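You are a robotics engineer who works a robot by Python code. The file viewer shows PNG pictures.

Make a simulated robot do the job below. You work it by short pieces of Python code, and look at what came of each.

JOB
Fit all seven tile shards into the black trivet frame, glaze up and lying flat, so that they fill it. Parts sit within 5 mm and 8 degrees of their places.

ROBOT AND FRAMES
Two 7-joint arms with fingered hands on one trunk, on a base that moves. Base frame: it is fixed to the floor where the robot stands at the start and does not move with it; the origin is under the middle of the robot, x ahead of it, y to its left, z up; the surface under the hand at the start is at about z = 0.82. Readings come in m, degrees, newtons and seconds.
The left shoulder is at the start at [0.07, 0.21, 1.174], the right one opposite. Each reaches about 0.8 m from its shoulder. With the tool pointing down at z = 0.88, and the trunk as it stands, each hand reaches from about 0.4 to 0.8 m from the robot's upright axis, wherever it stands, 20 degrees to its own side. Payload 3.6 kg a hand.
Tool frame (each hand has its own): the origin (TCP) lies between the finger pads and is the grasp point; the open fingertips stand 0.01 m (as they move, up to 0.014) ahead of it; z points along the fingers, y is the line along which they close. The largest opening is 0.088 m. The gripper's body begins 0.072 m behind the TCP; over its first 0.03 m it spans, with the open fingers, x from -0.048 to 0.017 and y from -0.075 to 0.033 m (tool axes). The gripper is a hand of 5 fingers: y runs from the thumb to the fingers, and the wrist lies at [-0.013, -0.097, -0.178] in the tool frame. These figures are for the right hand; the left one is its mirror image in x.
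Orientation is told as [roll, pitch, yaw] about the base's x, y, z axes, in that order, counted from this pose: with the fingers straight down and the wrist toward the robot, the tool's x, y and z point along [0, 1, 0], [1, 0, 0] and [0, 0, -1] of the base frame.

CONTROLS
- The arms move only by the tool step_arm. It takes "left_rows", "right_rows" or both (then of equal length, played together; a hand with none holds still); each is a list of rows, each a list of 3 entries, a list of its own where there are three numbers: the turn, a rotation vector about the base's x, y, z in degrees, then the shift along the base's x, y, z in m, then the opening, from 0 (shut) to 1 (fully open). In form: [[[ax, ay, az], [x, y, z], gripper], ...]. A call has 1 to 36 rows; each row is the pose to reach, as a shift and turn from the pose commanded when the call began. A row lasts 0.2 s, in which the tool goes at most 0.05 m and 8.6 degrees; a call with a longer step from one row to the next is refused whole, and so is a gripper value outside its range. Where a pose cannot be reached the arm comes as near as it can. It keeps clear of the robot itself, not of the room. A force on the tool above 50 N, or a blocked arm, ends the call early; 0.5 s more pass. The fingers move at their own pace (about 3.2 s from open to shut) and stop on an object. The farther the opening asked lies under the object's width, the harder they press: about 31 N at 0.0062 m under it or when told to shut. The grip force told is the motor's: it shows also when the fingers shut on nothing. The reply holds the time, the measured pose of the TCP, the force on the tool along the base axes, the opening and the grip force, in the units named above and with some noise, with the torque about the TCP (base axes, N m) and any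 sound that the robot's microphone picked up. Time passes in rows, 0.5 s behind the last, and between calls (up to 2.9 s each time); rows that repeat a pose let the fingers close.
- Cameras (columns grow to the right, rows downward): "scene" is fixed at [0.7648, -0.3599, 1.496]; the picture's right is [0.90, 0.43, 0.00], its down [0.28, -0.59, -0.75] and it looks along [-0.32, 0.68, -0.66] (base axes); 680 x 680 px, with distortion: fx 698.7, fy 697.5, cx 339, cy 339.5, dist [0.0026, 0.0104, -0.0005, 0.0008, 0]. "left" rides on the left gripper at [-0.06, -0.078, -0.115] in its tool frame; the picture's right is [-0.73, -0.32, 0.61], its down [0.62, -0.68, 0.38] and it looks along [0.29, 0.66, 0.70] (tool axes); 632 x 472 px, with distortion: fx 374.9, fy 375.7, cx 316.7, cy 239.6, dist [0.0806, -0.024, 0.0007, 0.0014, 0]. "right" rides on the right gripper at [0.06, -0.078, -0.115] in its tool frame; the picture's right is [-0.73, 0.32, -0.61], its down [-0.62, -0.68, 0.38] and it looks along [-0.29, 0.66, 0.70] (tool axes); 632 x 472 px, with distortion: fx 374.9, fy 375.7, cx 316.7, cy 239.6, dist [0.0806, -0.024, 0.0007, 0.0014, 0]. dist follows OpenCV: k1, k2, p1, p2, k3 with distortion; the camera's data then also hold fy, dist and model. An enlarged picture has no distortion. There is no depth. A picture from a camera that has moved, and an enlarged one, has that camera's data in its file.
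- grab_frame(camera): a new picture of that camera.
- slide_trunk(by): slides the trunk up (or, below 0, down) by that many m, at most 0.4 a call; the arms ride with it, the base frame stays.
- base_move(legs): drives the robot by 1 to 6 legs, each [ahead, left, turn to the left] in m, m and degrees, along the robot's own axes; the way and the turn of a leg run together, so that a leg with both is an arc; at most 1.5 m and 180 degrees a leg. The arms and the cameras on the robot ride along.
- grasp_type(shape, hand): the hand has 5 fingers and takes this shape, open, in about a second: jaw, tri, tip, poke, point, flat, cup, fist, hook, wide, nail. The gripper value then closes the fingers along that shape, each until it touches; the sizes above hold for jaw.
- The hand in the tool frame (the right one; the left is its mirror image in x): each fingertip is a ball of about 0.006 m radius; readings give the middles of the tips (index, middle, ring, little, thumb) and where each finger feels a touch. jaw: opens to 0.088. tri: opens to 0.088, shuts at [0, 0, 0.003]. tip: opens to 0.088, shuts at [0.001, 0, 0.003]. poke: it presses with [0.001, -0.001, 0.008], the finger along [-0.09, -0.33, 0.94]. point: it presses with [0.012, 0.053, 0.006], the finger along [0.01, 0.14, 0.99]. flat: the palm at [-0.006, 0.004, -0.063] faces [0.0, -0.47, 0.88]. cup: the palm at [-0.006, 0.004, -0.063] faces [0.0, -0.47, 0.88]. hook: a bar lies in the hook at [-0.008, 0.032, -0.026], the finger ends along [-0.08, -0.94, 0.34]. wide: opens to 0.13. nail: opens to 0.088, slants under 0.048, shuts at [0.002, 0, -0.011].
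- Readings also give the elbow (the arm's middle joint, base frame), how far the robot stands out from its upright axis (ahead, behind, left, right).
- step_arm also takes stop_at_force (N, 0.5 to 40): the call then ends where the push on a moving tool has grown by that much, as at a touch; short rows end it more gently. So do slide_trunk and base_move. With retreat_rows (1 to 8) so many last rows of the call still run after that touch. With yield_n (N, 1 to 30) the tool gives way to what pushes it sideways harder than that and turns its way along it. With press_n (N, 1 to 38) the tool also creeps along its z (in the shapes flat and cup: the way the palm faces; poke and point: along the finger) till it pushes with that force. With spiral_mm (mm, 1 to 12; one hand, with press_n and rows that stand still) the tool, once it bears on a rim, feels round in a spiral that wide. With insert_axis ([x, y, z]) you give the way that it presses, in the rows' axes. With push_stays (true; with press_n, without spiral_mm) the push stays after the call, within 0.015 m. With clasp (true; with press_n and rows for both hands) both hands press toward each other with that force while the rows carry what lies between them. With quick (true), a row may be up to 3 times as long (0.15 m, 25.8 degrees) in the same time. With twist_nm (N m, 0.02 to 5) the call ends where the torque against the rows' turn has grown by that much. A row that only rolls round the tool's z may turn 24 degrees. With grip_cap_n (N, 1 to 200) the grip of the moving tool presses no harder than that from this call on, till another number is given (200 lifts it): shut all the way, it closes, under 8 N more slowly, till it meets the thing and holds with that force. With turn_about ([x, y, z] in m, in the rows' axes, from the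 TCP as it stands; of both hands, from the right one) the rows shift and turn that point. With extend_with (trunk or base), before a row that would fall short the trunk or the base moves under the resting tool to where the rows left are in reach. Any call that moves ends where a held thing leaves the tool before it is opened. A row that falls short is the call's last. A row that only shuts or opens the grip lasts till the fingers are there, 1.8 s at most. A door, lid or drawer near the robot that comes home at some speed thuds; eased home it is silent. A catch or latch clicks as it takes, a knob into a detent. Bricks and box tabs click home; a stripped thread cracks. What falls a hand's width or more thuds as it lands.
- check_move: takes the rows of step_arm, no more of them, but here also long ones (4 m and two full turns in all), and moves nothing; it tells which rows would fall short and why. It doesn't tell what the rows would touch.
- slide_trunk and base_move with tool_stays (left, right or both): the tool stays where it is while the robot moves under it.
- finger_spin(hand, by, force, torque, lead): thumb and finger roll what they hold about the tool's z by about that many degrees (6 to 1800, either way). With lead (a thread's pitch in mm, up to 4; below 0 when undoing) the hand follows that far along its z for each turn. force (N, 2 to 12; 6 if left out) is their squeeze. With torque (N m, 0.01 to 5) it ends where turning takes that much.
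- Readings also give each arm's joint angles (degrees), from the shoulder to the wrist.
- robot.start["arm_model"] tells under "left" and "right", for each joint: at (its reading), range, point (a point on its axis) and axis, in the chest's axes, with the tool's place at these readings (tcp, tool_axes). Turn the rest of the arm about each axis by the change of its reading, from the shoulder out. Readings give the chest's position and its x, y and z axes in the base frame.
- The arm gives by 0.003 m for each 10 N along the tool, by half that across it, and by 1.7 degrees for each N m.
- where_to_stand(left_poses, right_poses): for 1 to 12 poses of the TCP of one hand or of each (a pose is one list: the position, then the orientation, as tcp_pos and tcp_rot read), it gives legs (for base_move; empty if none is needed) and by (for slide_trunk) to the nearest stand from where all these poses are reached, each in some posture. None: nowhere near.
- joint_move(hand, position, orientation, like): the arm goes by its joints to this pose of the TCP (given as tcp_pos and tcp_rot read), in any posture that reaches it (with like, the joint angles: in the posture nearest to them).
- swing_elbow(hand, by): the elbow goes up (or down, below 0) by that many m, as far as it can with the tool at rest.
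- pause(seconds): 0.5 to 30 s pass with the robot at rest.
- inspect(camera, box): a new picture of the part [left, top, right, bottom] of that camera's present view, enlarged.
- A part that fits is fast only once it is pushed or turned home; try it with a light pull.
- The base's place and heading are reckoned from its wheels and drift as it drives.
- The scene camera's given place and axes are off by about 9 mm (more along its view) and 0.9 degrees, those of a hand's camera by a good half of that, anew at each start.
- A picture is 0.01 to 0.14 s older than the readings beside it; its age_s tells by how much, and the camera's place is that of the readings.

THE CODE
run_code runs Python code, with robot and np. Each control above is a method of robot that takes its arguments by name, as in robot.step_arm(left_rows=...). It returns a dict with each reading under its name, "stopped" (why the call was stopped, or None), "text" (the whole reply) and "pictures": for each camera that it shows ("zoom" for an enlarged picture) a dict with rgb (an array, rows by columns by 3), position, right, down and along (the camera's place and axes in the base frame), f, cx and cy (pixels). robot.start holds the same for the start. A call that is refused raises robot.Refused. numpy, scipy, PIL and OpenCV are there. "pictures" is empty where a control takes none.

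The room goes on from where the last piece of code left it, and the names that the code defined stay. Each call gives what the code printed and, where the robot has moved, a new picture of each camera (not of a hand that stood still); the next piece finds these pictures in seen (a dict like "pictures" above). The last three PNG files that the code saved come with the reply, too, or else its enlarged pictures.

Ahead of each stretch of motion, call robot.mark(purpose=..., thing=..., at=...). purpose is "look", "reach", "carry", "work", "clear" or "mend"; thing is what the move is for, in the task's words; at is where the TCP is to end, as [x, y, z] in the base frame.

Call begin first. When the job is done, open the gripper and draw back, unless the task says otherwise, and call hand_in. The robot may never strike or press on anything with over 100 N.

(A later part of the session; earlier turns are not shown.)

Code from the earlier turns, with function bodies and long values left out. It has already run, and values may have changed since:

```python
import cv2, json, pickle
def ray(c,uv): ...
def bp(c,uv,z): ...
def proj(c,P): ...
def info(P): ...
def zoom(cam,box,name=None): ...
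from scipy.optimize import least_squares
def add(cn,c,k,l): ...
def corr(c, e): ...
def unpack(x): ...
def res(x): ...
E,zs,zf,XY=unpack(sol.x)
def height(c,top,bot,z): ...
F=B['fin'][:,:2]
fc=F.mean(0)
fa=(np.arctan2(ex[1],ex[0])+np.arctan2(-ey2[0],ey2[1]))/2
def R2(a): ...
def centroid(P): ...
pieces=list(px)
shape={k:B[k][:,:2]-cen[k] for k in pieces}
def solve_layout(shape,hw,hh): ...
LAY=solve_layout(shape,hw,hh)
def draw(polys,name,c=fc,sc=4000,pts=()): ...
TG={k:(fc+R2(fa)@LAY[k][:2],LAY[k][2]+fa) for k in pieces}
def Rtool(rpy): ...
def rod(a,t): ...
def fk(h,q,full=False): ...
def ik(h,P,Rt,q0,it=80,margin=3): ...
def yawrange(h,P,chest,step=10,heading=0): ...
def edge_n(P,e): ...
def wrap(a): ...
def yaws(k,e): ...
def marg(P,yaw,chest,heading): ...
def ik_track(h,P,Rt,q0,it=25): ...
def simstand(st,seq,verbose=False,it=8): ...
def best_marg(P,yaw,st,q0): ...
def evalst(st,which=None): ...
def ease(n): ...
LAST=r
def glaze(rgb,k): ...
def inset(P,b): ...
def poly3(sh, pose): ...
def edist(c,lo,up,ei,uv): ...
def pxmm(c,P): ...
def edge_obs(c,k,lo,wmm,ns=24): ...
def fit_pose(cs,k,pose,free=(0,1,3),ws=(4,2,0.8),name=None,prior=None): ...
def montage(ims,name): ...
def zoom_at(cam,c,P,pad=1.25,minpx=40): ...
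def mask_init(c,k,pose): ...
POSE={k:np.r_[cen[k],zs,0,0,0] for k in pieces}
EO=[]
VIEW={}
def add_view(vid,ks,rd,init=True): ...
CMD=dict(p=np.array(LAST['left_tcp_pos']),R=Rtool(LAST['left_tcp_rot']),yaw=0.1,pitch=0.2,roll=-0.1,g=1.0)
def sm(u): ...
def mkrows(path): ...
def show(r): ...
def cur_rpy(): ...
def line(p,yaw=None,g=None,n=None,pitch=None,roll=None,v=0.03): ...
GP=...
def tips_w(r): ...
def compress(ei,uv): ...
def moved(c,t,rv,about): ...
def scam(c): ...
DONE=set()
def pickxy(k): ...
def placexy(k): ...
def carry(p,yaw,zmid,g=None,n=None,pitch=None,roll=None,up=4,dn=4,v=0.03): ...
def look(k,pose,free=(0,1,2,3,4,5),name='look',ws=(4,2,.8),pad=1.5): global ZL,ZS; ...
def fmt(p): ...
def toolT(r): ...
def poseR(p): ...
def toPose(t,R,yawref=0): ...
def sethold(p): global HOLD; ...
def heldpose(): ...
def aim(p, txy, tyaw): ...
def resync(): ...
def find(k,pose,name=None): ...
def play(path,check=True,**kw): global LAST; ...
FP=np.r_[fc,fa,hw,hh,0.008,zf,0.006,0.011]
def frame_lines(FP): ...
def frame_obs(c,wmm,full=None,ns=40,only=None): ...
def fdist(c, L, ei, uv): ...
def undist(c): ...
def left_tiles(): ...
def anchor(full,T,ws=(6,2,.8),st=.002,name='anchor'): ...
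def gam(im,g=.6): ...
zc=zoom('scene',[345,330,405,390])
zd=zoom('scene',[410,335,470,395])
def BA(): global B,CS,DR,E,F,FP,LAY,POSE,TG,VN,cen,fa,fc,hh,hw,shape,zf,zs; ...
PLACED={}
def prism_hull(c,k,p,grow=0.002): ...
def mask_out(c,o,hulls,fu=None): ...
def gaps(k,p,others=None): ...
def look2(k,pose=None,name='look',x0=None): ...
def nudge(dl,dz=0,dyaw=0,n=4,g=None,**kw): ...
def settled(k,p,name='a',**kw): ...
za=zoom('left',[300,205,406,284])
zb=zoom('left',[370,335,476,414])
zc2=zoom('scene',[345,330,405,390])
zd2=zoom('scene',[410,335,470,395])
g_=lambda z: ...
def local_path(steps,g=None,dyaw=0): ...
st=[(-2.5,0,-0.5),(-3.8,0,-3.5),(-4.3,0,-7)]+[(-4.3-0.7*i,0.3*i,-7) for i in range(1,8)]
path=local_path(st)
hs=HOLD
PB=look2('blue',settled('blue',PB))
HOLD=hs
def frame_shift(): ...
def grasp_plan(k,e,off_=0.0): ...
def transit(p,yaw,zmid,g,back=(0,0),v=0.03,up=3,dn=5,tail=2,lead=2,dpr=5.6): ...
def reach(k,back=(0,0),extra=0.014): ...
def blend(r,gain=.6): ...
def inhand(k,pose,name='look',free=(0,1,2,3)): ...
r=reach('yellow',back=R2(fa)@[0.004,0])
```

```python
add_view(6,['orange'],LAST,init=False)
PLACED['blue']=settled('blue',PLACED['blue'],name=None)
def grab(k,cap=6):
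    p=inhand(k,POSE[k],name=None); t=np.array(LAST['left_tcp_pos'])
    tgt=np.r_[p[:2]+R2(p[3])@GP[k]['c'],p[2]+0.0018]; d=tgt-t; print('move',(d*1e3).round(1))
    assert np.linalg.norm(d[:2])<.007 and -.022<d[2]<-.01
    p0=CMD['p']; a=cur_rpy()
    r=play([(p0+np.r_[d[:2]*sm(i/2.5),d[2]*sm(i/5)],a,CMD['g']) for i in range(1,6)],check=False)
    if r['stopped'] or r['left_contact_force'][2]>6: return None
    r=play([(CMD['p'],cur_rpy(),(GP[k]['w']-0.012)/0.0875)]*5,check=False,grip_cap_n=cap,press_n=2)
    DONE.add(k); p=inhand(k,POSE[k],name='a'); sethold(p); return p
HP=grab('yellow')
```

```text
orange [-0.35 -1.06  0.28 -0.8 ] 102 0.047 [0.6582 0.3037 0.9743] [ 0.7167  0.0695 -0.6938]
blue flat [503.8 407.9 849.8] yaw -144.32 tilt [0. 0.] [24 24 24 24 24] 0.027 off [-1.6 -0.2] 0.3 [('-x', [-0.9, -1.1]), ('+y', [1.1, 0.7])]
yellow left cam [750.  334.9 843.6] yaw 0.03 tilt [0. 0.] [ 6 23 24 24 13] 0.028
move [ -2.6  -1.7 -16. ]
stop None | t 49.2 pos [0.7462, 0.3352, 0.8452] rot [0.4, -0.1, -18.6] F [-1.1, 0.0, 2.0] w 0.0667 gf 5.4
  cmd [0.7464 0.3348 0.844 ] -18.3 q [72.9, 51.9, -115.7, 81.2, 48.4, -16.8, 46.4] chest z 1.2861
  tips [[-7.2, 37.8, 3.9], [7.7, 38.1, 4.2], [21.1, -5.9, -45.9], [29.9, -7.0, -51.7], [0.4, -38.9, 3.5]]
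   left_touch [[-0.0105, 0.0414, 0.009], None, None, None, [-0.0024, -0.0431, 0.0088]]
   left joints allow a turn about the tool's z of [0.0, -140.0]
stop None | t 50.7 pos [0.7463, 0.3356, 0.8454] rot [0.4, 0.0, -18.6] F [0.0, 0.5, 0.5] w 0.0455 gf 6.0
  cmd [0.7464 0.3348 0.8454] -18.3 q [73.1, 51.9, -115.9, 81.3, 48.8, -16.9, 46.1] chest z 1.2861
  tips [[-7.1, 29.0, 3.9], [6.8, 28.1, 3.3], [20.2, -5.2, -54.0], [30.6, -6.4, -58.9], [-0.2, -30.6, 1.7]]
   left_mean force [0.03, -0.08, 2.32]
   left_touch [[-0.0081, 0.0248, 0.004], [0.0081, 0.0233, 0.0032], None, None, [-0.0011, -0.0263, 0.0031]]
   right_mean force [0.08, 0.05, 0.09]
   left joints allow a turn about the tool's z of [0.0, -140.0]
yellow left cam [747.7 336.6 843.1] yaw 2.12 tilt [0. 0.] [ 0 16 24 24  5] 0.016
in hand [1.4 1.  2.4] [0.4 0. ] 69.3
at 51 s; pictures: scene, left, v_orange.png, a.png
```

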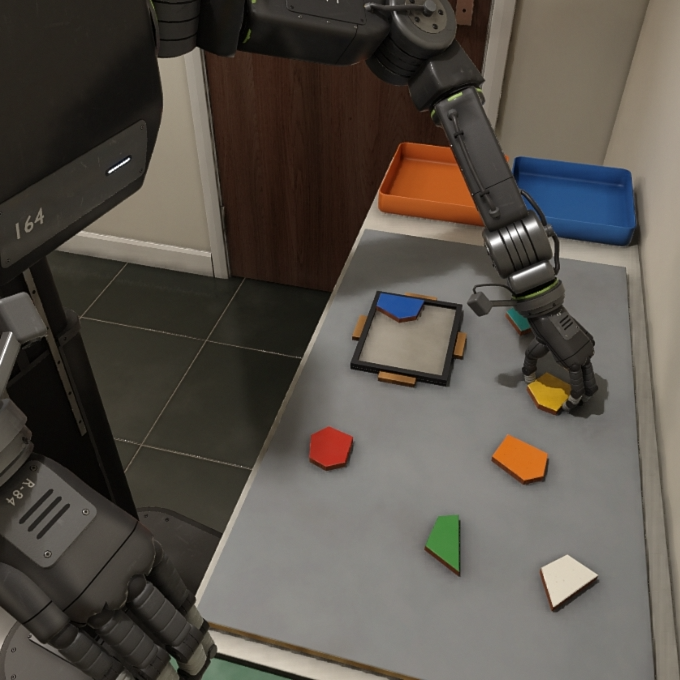

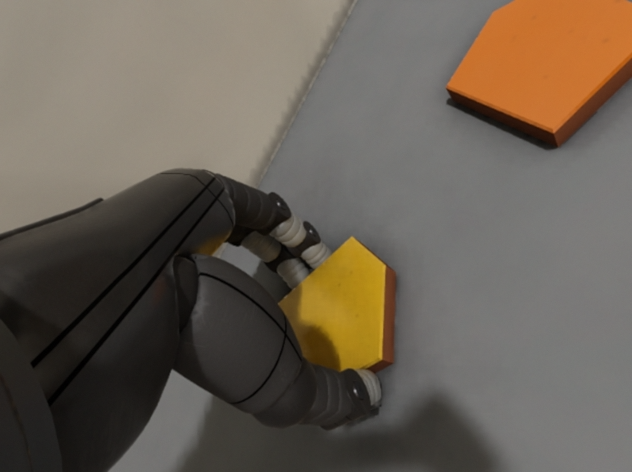

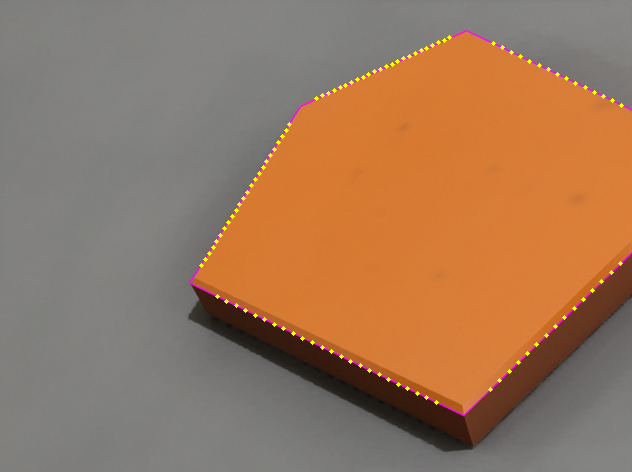

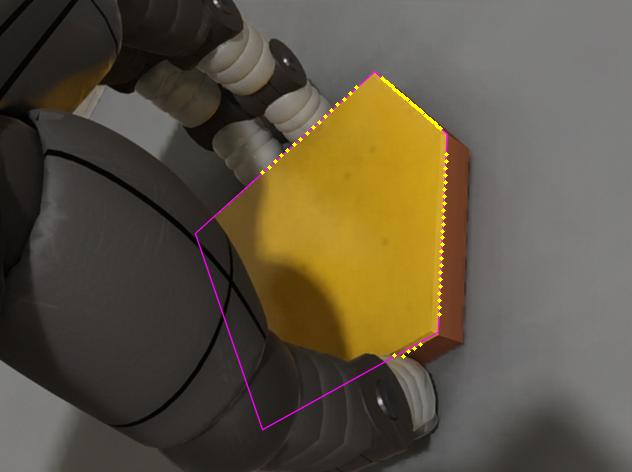

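```python
def refit_frame(extra=None):
    global FP,fc,fa,TG,F
    cs=[scam(zoom('scene',b)) for b in ([345,325,415,395],[400,325,470,395],[355,280,425,350],[400,280,470,350])]
    hp=dict(PLACED); hp.update(extra or {}); f0=FP.copy()
    for w in (2,.7):
        O=[mask_out(c,frame_obs(c,w,ns=60,only=(1,2,8,11)),[prism_hull(c,j,hp[j],.002) for j in hp]) for c in cs]
        f=lambda x:np.concatenate([fdist(c,frame_lines(np.r_[x,FP[3:]]),*o) for c,o in zip(cs,O) if len(o[0])]+[(x-f0[:3])*[50,50,5]])
        s=least_squares(f,FP[:3],loss='cauchy',f_scale=w/6,x_scale=[.001,.001,.01]); FP=np.r_[s.x,FP[3:]]
    fc=FP[:2].copy(); fa=FP[2]; F=frame_lines(FP)[:4,0,:2]; TG={k:(fc+R2(fa)@LAY[k][:2],LAY[k][2]+fa) for k in pieces}
    print('frame',(fc*1e3).round(1),np.degrees(fa).round(2),'moved',((FP-f0)[:2]@R2(fa)*1e3).round(2),np.bincount(np.concatenate([o[0] for o in O]),minlength=12)[[1,2,8,11]],np.median(np.abs(s.fun)).round(3))
refit_frame(); print(gaps('blue',PLACED['blue']))
def lift(k):
    pl,yl=placexy(k); robot.mark(purpose='carry',thing=k+' tile shard',at=[float(pl[0]),float(pl[1]),0.858])
    CMD['p'][2]-=0.002; p0=CMD['p']
    r=play([(p0+[0,0,z],cur_rpy(),CMD['g']) for z in (.002,.005,.010,.017,.023,.026)],check=False)
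    if r['stopped']: return None
    p=inhand(k,heldpose(),free=range(6)); sethold(p); return p
HP=lift('yellow')
```

```text
frame [538.1 360.4] 11.4 moved [-0.63  0.12] [82 71 78 71] 0.043
[('-x', [-0.1, -0.1]), ('+y', [1.0, 0.8])]
stop None | t 52.4 pos [0.7459, 0.3373, 0.8715] rot [0.4, 0.0, -18.6] F [0.2, 0.3, -0.4] w 0.0455 gf 5.9
  cmd [0.7464 0.3348 0.8694] -18.3 q [77.3, 54.4, -116.8, 85.7, 51.8, -19.5, 43.9] chest z 1.2861
  tips [[-7.5, 28.8, 3.4], [6.8, 28.1, 3.3], [21.0, -4.1, -55.5], [31.4, -5.1, -59.3], [0.8, -30.1, 2.4]]
   left_touch [[-0.0079, 0.0246, 0.0028], [0.0076, 0.0237, 0.0026], None, None, [0.0004, -0.025, 0.0016]]
   left joints allow a turn about the tool's z of [0.0, -140.0]
yellow left cam [746.8 336.5 869.6] yaw 0.76 tilt [-1.2  1.3] [ 0 18 24 24  5] 0.008
in hand [-0.5  1.1  1.9] [2.  0.9] 70.7
at 52 s; pictures: scene, left, look.png
```

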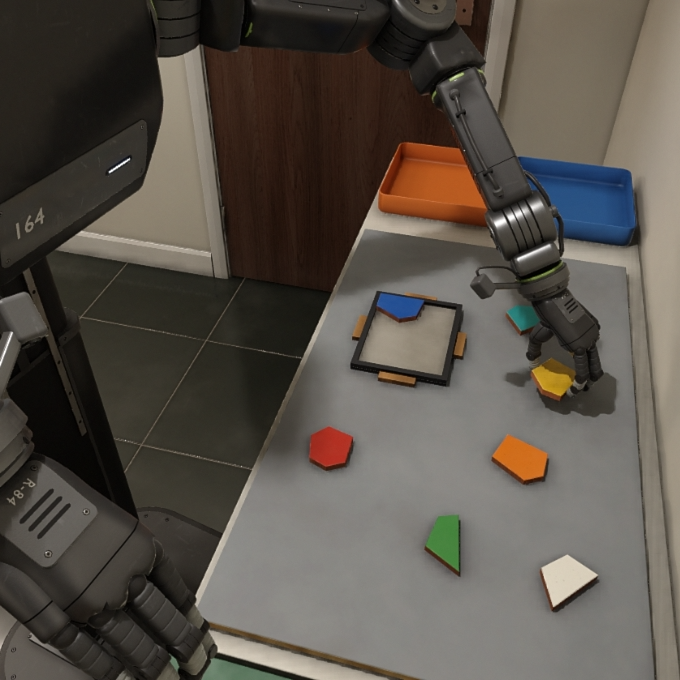

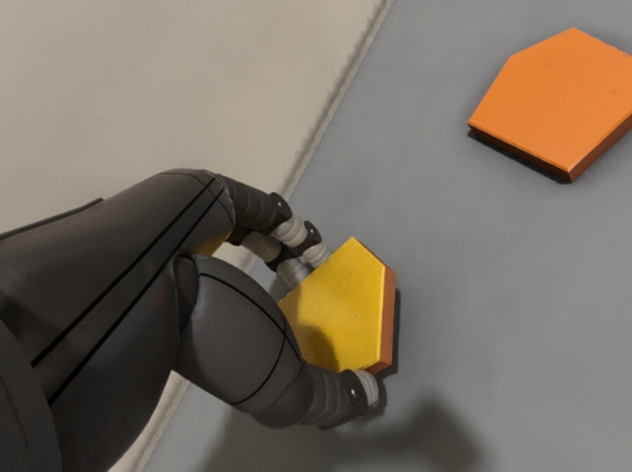

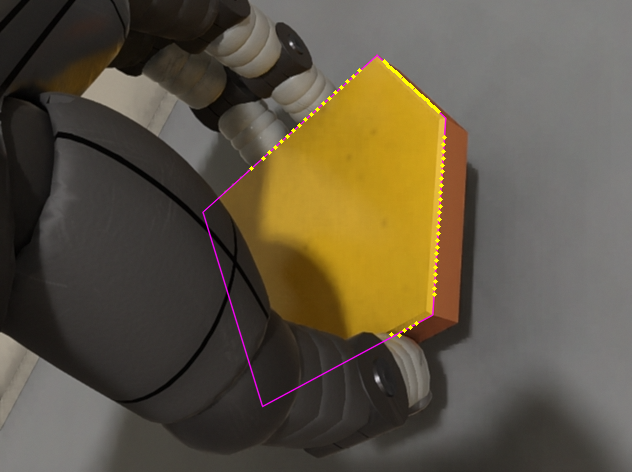

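```python
def to_place(k,p,bias=(0,0),z=0.864,hump=0.004,n=None):
    pl,yl=aim(p,TG[k][0]+R2(fa)@np.array(bias)*1e-3,TG[k][1])
    path=line(np.r_[pl,z],yaw=yl,v=0.018,n=n); n=len(path)
    path=[(q+[0,0,hump*np.sin(np.pi*(i+1)/n)],a,g) for i,(q,a,g) in enumerate(path)]
    r=play(path+path[-1:])
    if r and not r['stopped']: return look2(k)
HP=to_place('yellow',HP,bias=(-0.5,-1.0))
```

```text
stop None | t 55.2 pos [0.5613, 0.4142, 0.8656] rot [0.1, 0.0, 10.5] F [0.6, 0.2, -0.9] w 0.0458 gf 5.9
  cmd [0.5603 0.4131 0.864 ] 10.6 q [49.9, 83.6, -100.9, 119.3, 3.9, -42.0, 96.4] chest z 1.2863
  tips [[-7.5, 28.8, 3.4], [6.8, 28.1, 3.3], [21.0, -4.1, -55.5], [31.4, -5.1, -59.3], [-0.1, -29.6, 2.9]]
   left_touch [[-0.0082, 0.0251, 0.0034], [0.0074, 0.0246, 0.0025], None, None, [-0.0006, -0.0251, 0.0029]]
   left joints allow a turn about the tool's z of [30.0, -50.0]
yellow [562.7 414.5 863.5] yaw 30.13 tilt [-1.5 -0.5] cam off [0.1 1.1 0.6] [ 0.03  0.   -0.18] [(96, 0.02), (68, 0.03), (67, 0.02), (33, 0.03)]
  target [561.7 413.9] 29.68 gaps [('+y', [0.7, 0.3]), ('+x', [-0.4, -0.7]), ('blue', [3.1, 2.9])]
in hand [-1.   1.2  2.8] [ 1.6 -0.2] 70.4
at 55 s; pictures: scene, left, look.png
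```

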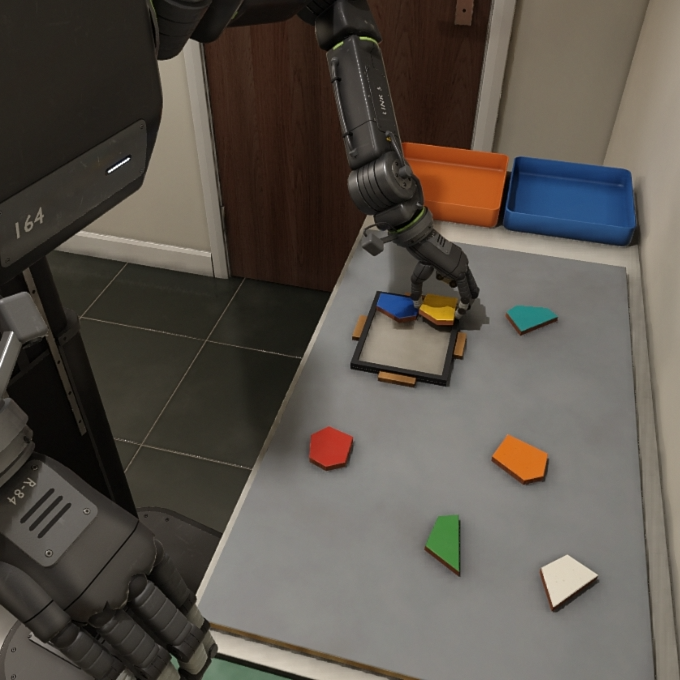

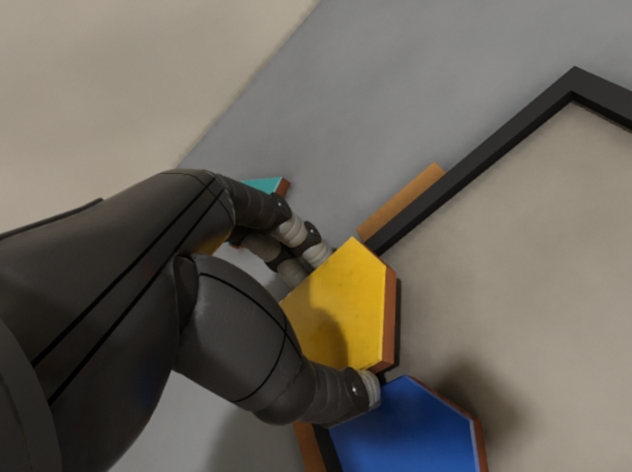

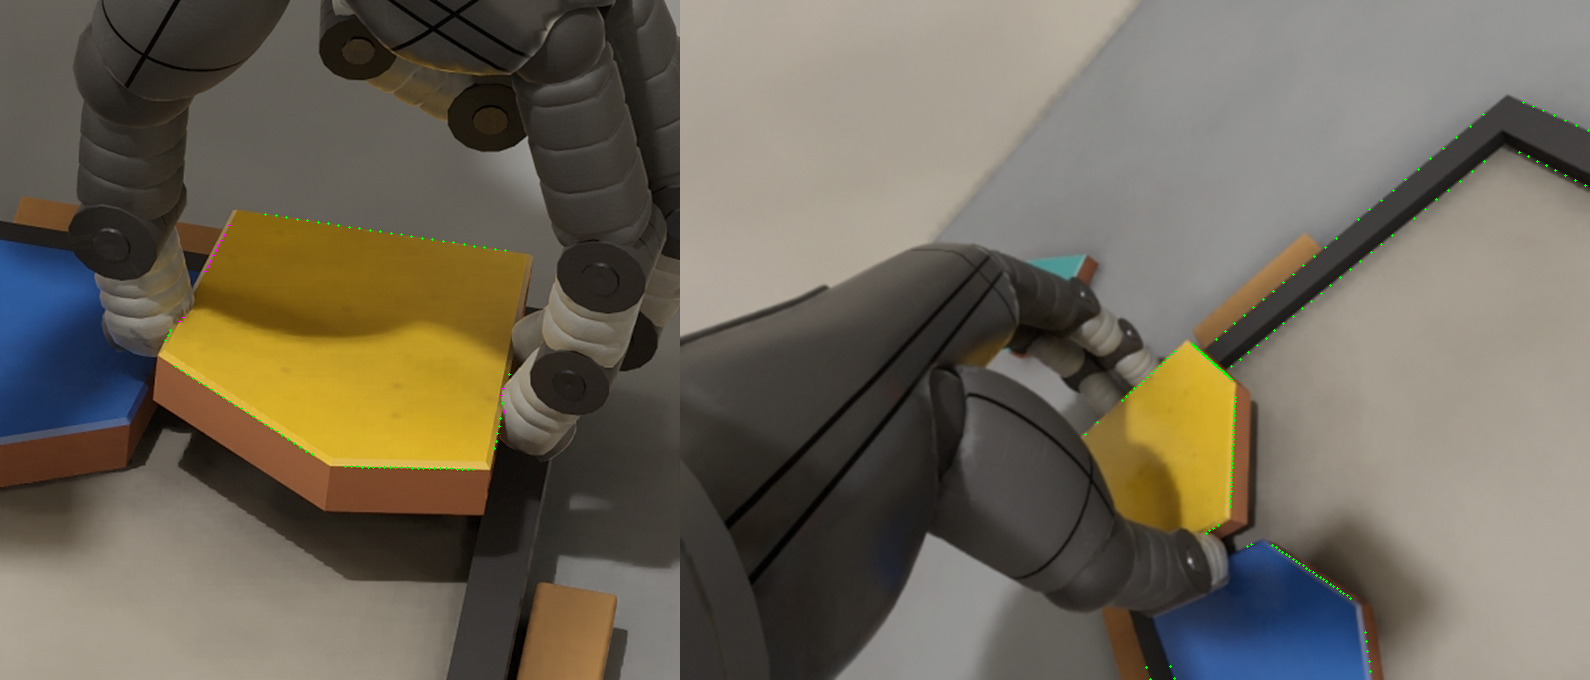

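```python
r=nudge([-1.6,-1.0],dz=-3.5,dyaw=-0.4,n=3)
HP=look2('yellow')
```

```text
stop None | t 56.3 pos [0.5591, 0.4142, 0.8611] rot [0.2, 0.0, 10.1] F [0.6, -0.8, -0.9] w 0.0456 gf 5.3
  cmd [0.5589 0.4118 0.8605] 10.2 q [49.5, 83.2, -101.0, 119.0, 3.1, -41.8, 96.8] chest z 1.2863
  tips [[-7.5, 28.8, 3.4], [6.8, 28.1, 3.3], [21.0, -4.1, -55.5], [31.4, -5.1, -59.3], [-0.1, -29.6, 2.9]]
   left_touch [[-0.0087, 0.0253, 0.0024], [0.0065, 0.0243, 0.0036], None, None, [-0.0007, -0.0242, 0.0033]]
   left joints allow a turn about the tool's z of [30.0, -50.0]
yellow [561.2 413.3 860.1] yaw 30.24 tilt [-1.4 -0.1] cam off [ 1.1  1.  -0.1] [ 0.05 -0.   -0.04] [(91, 0.02), (68, 0.02), (70, 0.02), (32, 0.03)]
  target [561.7 413.9] 29.68 gaps [('+y', [1.6, 1.2]), ('+x', [1.5, 1.0]), ('blue', [1.5, 1.2])]
in hand [-2.1  0.7  0.9] [1.6 0.1] 69.9
at 56 s; pictures: scene, left, look.png
```

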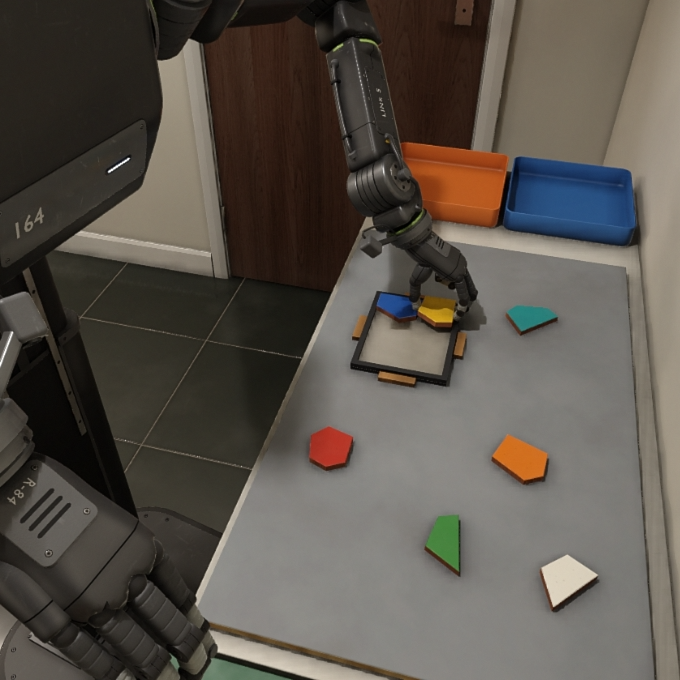

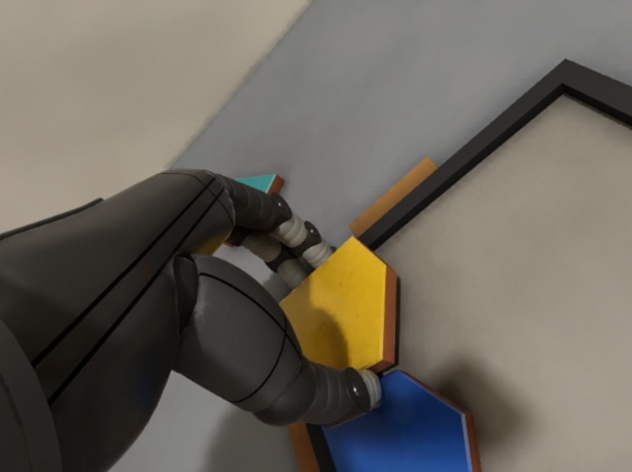

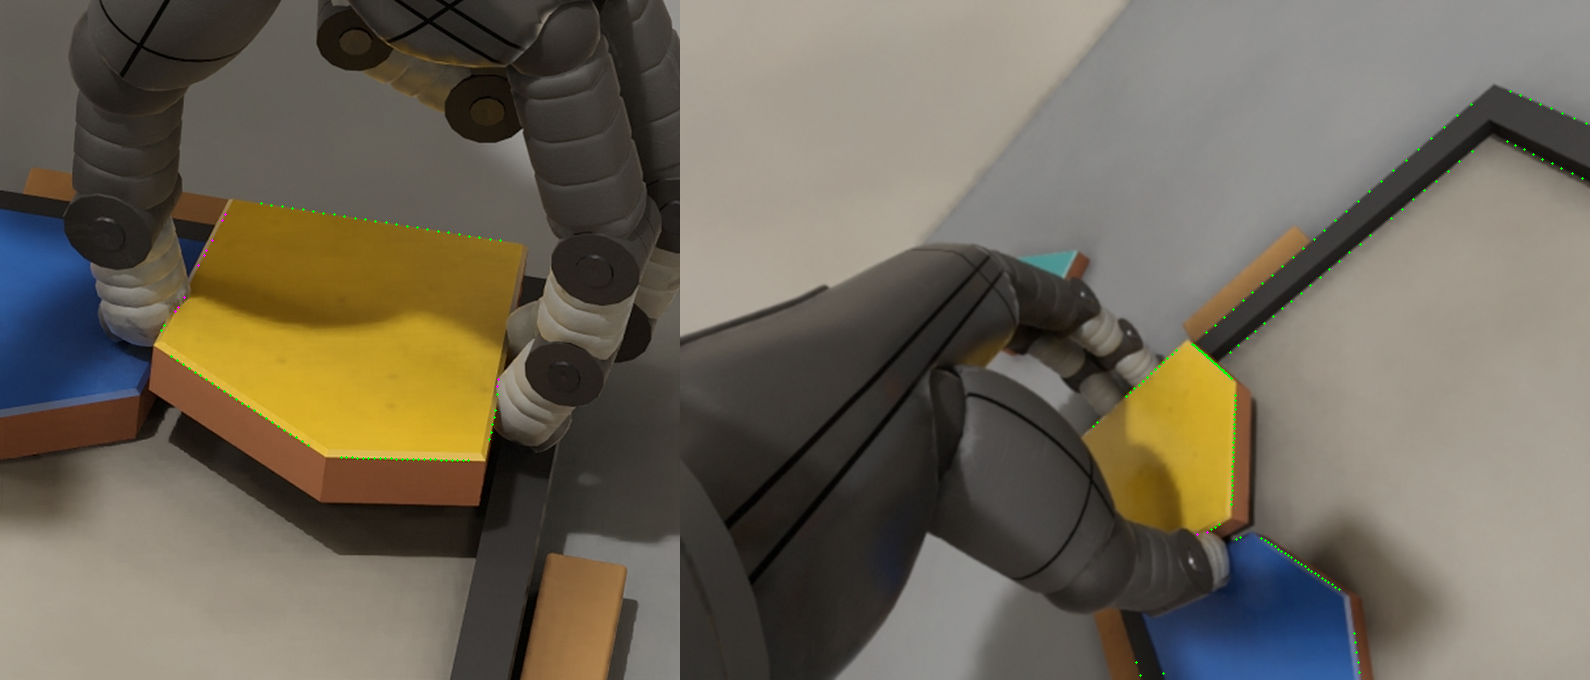

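```python
def release(k,p,extra=0.007):
    global HOLD
    r=play([(CMD['p'],cur_rpy(),(GP[k]['w']+extra)/0.0875)]*2,check=False)
    q=settled(k,p,name=None); hs=HOLD; q2=look2(k,q); HOLD=hs
    return q,q2
PY,PY2=release('yellow',HP)
```

```text
stop None | t 58.2 pos [0.5591, 0.414, 0.8611] rot [0.2, -0.1, 10.1] F [0.3, 0.2, -0.5] w 0.0576 gf 0.1
  cmd [0.5589 0.4118 0.8605] 10.2 q [49.5, 83.2, -101.0, 119.0, 3.1, -41.7, 96.7] chest z 1.2863
  tips [[-7.7, 34.0, 3.2], [6.7, 33.7, 2.7], [21.0, -5.5, -46.8], [30.1, -6.2, -53.0], [-0.1, -34.6, 3.4]]
   left_mean force [-0.06, 0.04, -0.09]
   right_mean force [0.01, -0.02, -0.06]
   left joints allow a turn about the tool's z of [30.0, -50.0]
yellow flat [560.6 413.8 849.8] yaw 31.67 tilt [0. 0.] [24 13 24 24 22] 0.017 off [-1.1  0.1] 2.0 [('+y', [1.3, -0.3]), ('+x', [2.7, 0.8]), ('blue', [1.3, 0.0])]
yellow [560.6 413.7 849.9] yaw 31.66 tilt [ 0. -0.] cam off [ 1.1  0.9 -0.2] [ 0.03 -0.02 -0.04] [(103, 0.01), (79, 0.02), (74, 0.02), (28, 0.03)]
  target [561.7 413.9] 29.68 gaps [('+y', [1.4, -0.2]), ('+x', [2.6, 0.8]), ('blue', [1.3, 0.1])]
in hand [-1.3  0.2 11. ] [0.2 0.1] 68.4
at 58 s; pictures: scene, left, look.png
```

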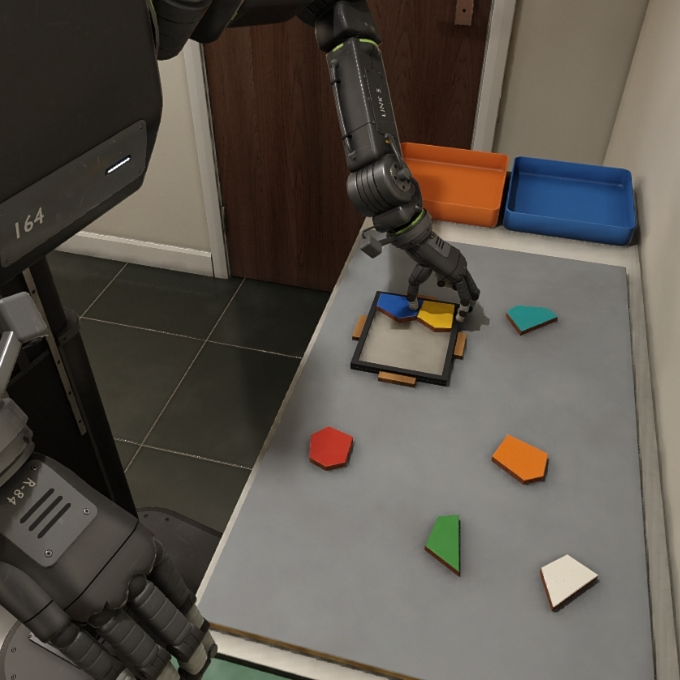

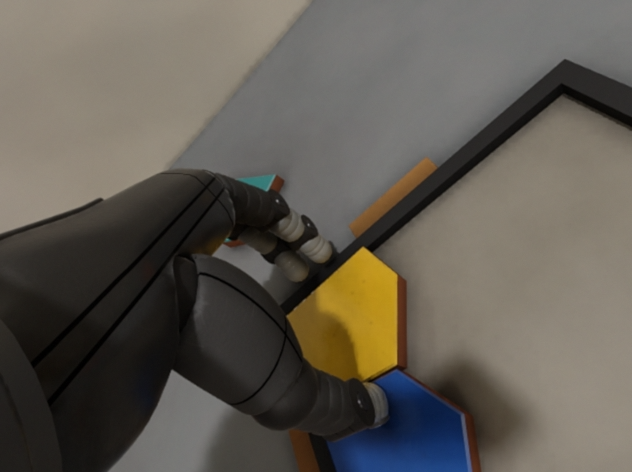

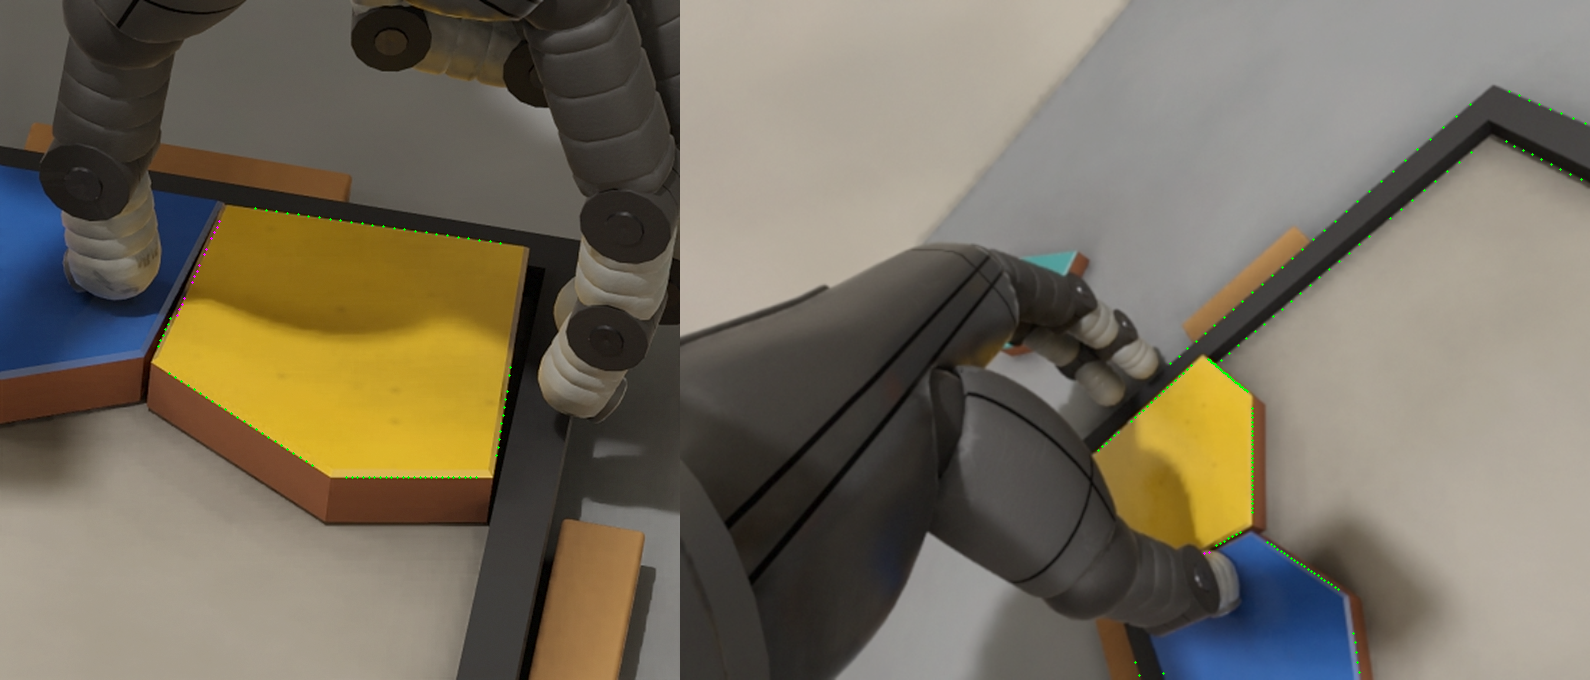

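```python
PLACED['yellow']=PY
def grasp_dir(k,yaw,off_=0.0):
    P=shape[k]; n=np.array([np.cos(np.radians(yaw)),np.sin(np.radians(yaw))]); d=np.array([-n[1],n[0]])
    def hit(x,sg):
        best=None
        for j in range(len(P)):
            pj,qj,dj,nj=edge_n(P,j)
            if nj@n*sg>0.3:
                t=(0.0055-(d*x-pj)@nj)/(n@nj); u=(d*x+n*t-pj)@dj
                if best is None or t*sg<best[1]*sg: best=(j,t,round(u*1e3,1),round((np.linalg.norm(qj-pj)-u)*1e3,1),round(np.degrees(np.arcsin(nj@d)),1))
        return best
    a,b,c=hit(off_-.007,1),hit(off_+.007,1),hit(off_,-1); yf=(a[1]+b[1])/2; w=yf-c[1]-.011
    print(k,[(nm,h[0],round(float(h[1])*1e3,1),*map(float,h[2:])) for nm,h in zip(('index','middle','thumb'),(a,b,c))],'w',round(w*1e3,1))
    return dict(c=d*off_+n*(yf+c[1])/2,yaw=yaw,w=w)
GP['green']=grasp_dir('green',11)
r=reach('green')
if r:
    add_view(7,['green'],LAST,init=False)
    refit_frame()
    for j in PLACED: PLACED[j]=settled(j,PLACED[j],name=None)
    HP=grab('green')
```

```text
green [('index', 1, 20.5, 42.5, 27.6, 8.2), ('middle', 1, 18.5, 28.3, 41.7, 8.2), ('thumb', 3, -23.3, 13.0, 27.6, 11.1)] w 31.7
stop None | t 62.6 pos [0.6976, 0.0662, 0.8609] rot [0.2, -0.2, 11.1] F [0.1, 0.7, -0.6] w 0.0458 gf 0.2
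  cmd [0.6968 0.0652 0.86  ] 11.0 q [58.1, 19.1, -95.8, 90.9, 20.3, -77.7, 97.8] chest z 1.2871
  tips [[-7.8, 29.4, 3.3], [6.9, 29.7, 2.7], [21.0, -5.9, -46.5], [31.0, -6.5, -50.6], [0.8, -29.0, 2.9]]
   left joints allow a turn about the tool's z of [70.0, -80.0]
green [ 1.83  0.24 -4.52 -1.74] 70 0.033 [ 0.6324 -0.0081  0.9739] [ 0.5915  0.413  -0.6926]
frame [538.1 360.4] 11.46 moved [ 0.05 -0.04] [30 24 27  0] 0.027
blue flat [503.8 407.9 849.8] yaw -144.32 tilt [0. 0.] [0 0 0 0 0] 0.0 off [-0.7 -0.2] 0.1 [('-x', [-0.1, -0.1]), ('+y', [0.9, 0.8]), ('yellow', [-0.0, 1.2])]
yellow flat [559.7 413.6 849.8] yaw 31.82 tilt [0. 0.] [24 12 23 19  0] 0.085 off [-2.   0.1] 2.1 [('+y', [1.4, -0.3]), ('+x', [3.6, 1.7]), ('blue', [0.4, -0.9])]
green left cam [701.4  66.2 837.8] yaw -0.07 tilt [0. 0.] [ 9 24 24 11] 0.016
move [  2.   -0.3 -21.3]
stop None | t 63.9 pos [0.6993, 0.0654, 0.8449] rot [0.1, -0.2, 11.1] F [1.0, 0.7, 9.6] w 0.0458 gf 0.1
  cmd [0.6988 0.0649 0.8387] 11.0 q [56.5, 18.2, -96.0, 87.5, 19.0, -75.1, 97.7] chest z 1.287
  tips [[-7.8, 29.4, 3.3], [7.0, 30.8, 4.0], [21.0, -5.9, -46.5], [31.0, -6.5, -50.6], [0.8, -29.0, 2.9]]
   left_touch [[-0.0113, 0.0312, 0.01], [0.01, 0.0293, 0.0097], None, None, [-0.0029, -0.0327, 0.0091]]
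   left joints allow a turn about the tool's z of [70.0, -80.0]
at 64 s; pictures: scene, left, v_green.png
```

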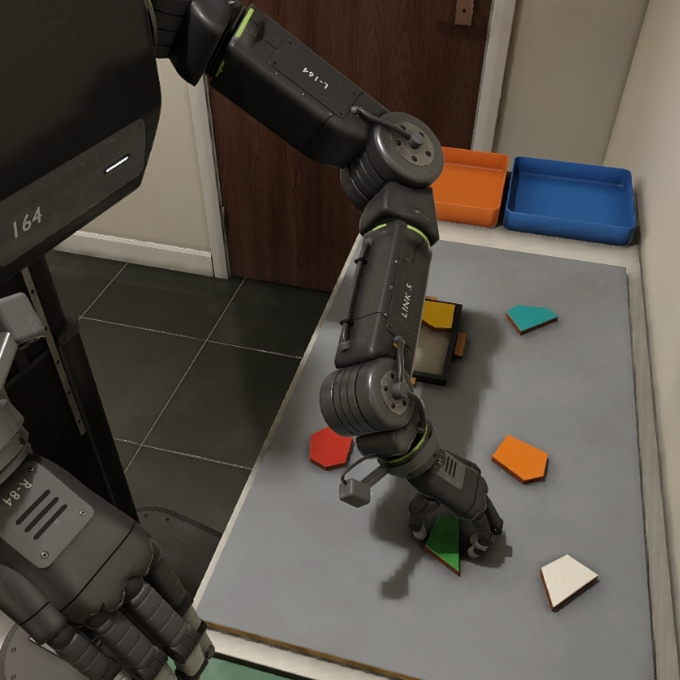

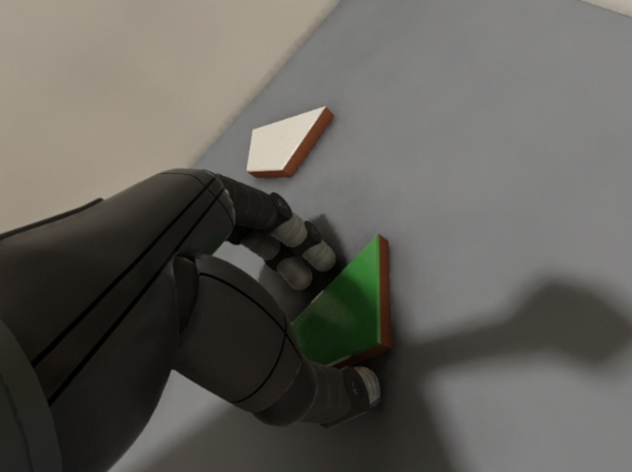

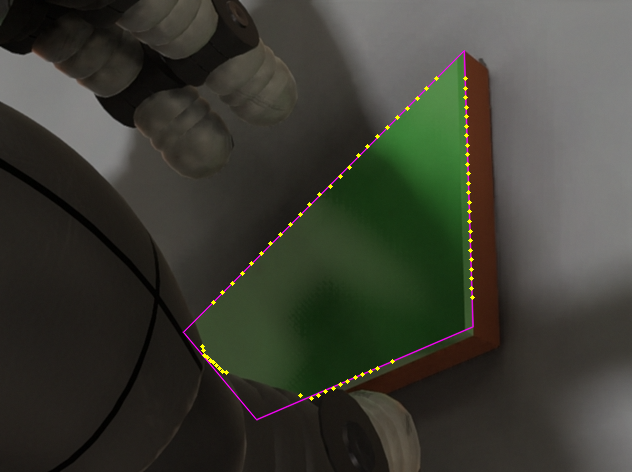

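```python
EO=[e for e in EO if e[1]!=7]; VIEW.pop(7); PLACED['yellow']=PY
def inhand(k,pose,name='look',free=(0,1,3)):
    c0=corr(robot.grab_frame(camera='left')['pictures']['left'],E['left']); c=corr(zoom_at('left',c0,poly3(shape[k],pose)[0],pad=1.35),E['left'])
    p,O,m=fit_pose([c],k,pose,free=free,name=name); print(k,'left cam',fmt(p),np.bincount(O[0][0],minlength=len(shape[k])),round(m,3)); return p
def close(k,cap=6):
    r=play([(CMD['p'],cur_rpy(),(GP[k]['w']-0.013)/0.0875)]*5,check=False,grip_cap_n=cap,press_n=2)
    DONE.add(k); q=POSE[k].copy(); q[2]=r['left_tcp_pos'][2]-0.0019; p=inhand(k,q,name='a'); sethold(p); return p
def grab(k,cap=6):
    p=inhand(k,POSE[k],name=None); t=np.array(LAST['left_tcp_pos'])
    tgt=np.r_[p[:2]+R2(p[3])@GP[k]['c'],0.8456]; d=tgt-t; print('move',(d*1e3).round(1))
    assert np.linalg.norm(d[:2])<.006 and -.019<d[2]<-.01
    p0=CMD['p']; a=cur_rpy()
    r=play([(p0+np.r_[d[:2]*sm(i/2.5),d[2]*sm(i/5)],a,CMD['g']) for i in range(1,6)],check=False)
    if r['stopped'] or r['left_contact_force'][2]>6: return None
    return close(k,cap)
k='green'; p=inhand(k,POSE[k],name=None); d=p[:2]+R2(p[3])@GP[k]['c']-LAST['left_tcp_pos'][:2]; print(d)
r=play(line(np.r_[CMD['p'][:2]+d,0.8447],n=3),check=False)
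HP=close('green')
```

```text
green left cam [697.9  62.9 843.6] yaw -0.11 tilt [0. 0.] [ 0 21 24  2] 0.017
[-0.0033 -0.0029]
stop None | t 65.0 pos [0.6945, 0.0635, 0.8459] rot [0.2, -0.2, 11.1] F [0.3, 0.1, 0.5] w 0.0456 gf 0.1
  cmd [0.6955 0.062  0.8447] 11.0 q [56.4, 18.2, -96.0, 88.8, 18.7, -76.4, 98.1] chest z 1.2871
  tips [[-7.8, 29.4, 3.3], [6.9, 28.4, 3.4], [21.0, -5.9, -46.5], [31.0, -6.5, -50.6], [-0.1, -29.6, 2.8]]
   left joints allow a turn about the tool's z of [70.0, -80.0]
stop None | t 67.2 pos [0.6948, 0.063, 0.8451] rot [0.2, -0.3, 11.2] F [0.4, 0.7, 2.4] w 0.0288 gf 6.1
  cmd [0.6955 0.062  0.8451] 11.0 q [56.2, 18.1, -96.0, 88.6, 18.6, -76.3, 98.2] chest z 1.2872
  tips [[-9.1, 19.2, 2.7], [7.4, 18.9, 2.7], [20.8, -4.9, -54.5], [31.2, -5.5, -58.9], [0.2, -21.3, 1.9]]
   left_mean force [0.56, 0.49, 2.43]
   left_touch [[-0.0072, 0.0159, 0.0028], [0.0074, 0.0149, 0.0031], None, None, [-0.0007, -0.0156, 0.0019]]
   right_mean force [-0.08, 0.04, -0.28]
   left joints allow a turn about the tool's z of [70.0, -80.0]
green left cam [697.   62.1 843.2] yaw -1.46 tilt [0. 0.] [ 0 18 24  0] 0.016
in hand [-1.3  1.9  1.9] [0.2 0.3] 102.7
at 67 s; pictures: scene, left, a.png
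```

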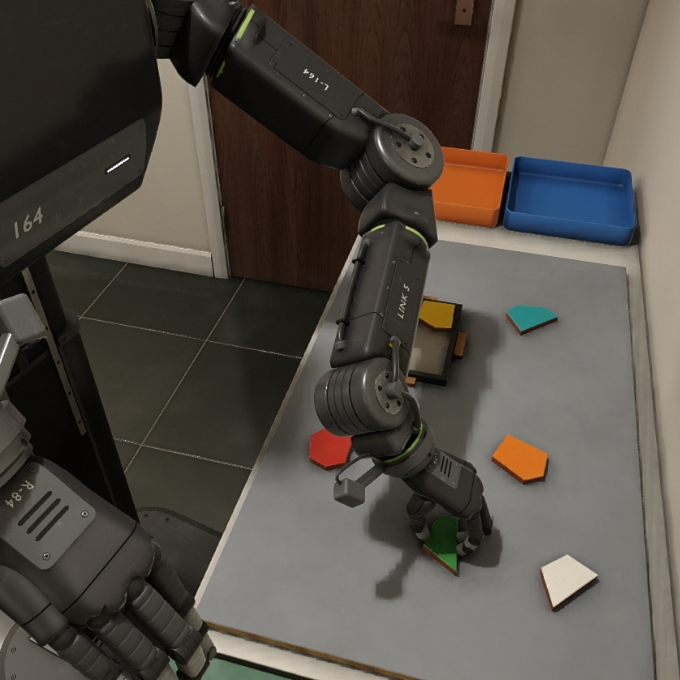

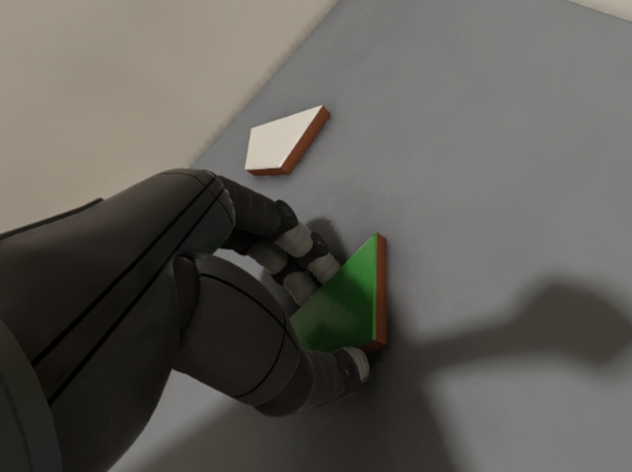

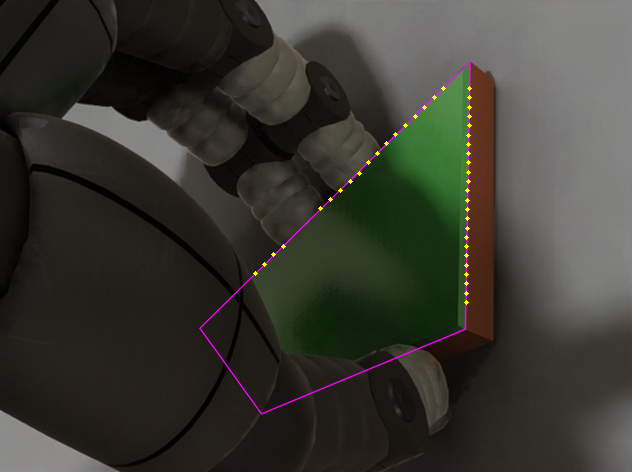

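```python
def lift(k):
    pl,yl=placexy(k); robot.mark(purpose='carry',thing=k+' tile shard',at=[float(pl[0]),float(pl[1]),0.858])
    CMD['p'][2]-=0.0015; p0=CMD['p']
    r=play([(p0+[0,0,z],cur_rpy(),CMD['g']) for z in (.002,.005,.010,.017,.022)],check=False)
    if r['stopped']: return None
    p=inhand(k,heldpose(),name='a'); sethold(p); return p
HP=lift('green')
if HP is not None and LAST['left_grip_force']>4: HP=to_place('green',HP,bias=(-0.7,-0.6),z=0.863,hump=0.008)
```

```text
stop None | t 68.7 pos [0.6943, 0.0631, 0.8666] rot [0.2, -0.2, 11.1] F [0.1, -0.3, 0.4] w 0.0288 gf 6.6
  cmd [0.6955 0.062  0.8656] 11.0 q [57.6, 19.3, -94.6, 92.2, 20.0, -79.1, 97.1] chest z 1.2872
  tips [[-9.1, 19.2, 2.7], [7.4, 18.9, 2.7], [21.0, -5.1, -54.9], [31.2, -5.5, -58.9], [0.2, -21.3, 1.9]]
   left_touch [[-0.0082, 0.0161, 0.0027], [0.0061, 0.0146, 0.0026], None, None, [-0.0016, -0.0165, 0.0021]]
   left joints allow a turn about the tool's z of [70.0, -80.0]
green left cam [695.3  62.3 864.7] yaw -2.09 tilt [-0.   0.1] [ 0 17 24  0] 0.031
in hand [-1.   0.8  1.9] [0.2 0.3] 103.2
stop None | t 73.5 pos [0.5817, 0.3582, 0.864] rot [0.2, 0.1, 5.2] F [0.3, -0.1, 0.2] w 0.0288 gf 6.0
  cmd [0.5817 0.3564 0.863 ] 5.4 q [51.9, 75.8, -101.0, 120.4, 5.9, -47.7, 92.6] chest z 1.2876
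  tips [[-9.1, 19.2, 2.7], [7.4, 18.9, 2.7], [21.8, -3.2, -54.6], [31.2, -5.5, -58.9], [0.2, -21.3, 1.9]]
   left_touch [[-0.008, 0.0162, 0.0035], [0.0062, 0.0142, 0.003], None, None, [-0.0014, -0.0177, 0.002]]
   left joints allow a turn about the tool's z of [40.0, -40.0]
green [582.5 357.6 861.3] yaw -7.03 tilt [0.3 0.6] cam off [1.1 2.3 0.4] [ 0.02 -0.03 -0.1 ] [(79, 0.02), (45, 0.02), (47, 0.02), (20, 0.01)]
  target [583.2 356.2] -7.69 gaps [('+x', [1.4, 0.6]), ('yellow', [-0.2, 0.3])]
in hand [-2.9 -0.5  3. ] [-0.1  0.4] 102.2
at 74 s; pictures: scene, left, a.png, look.png
```

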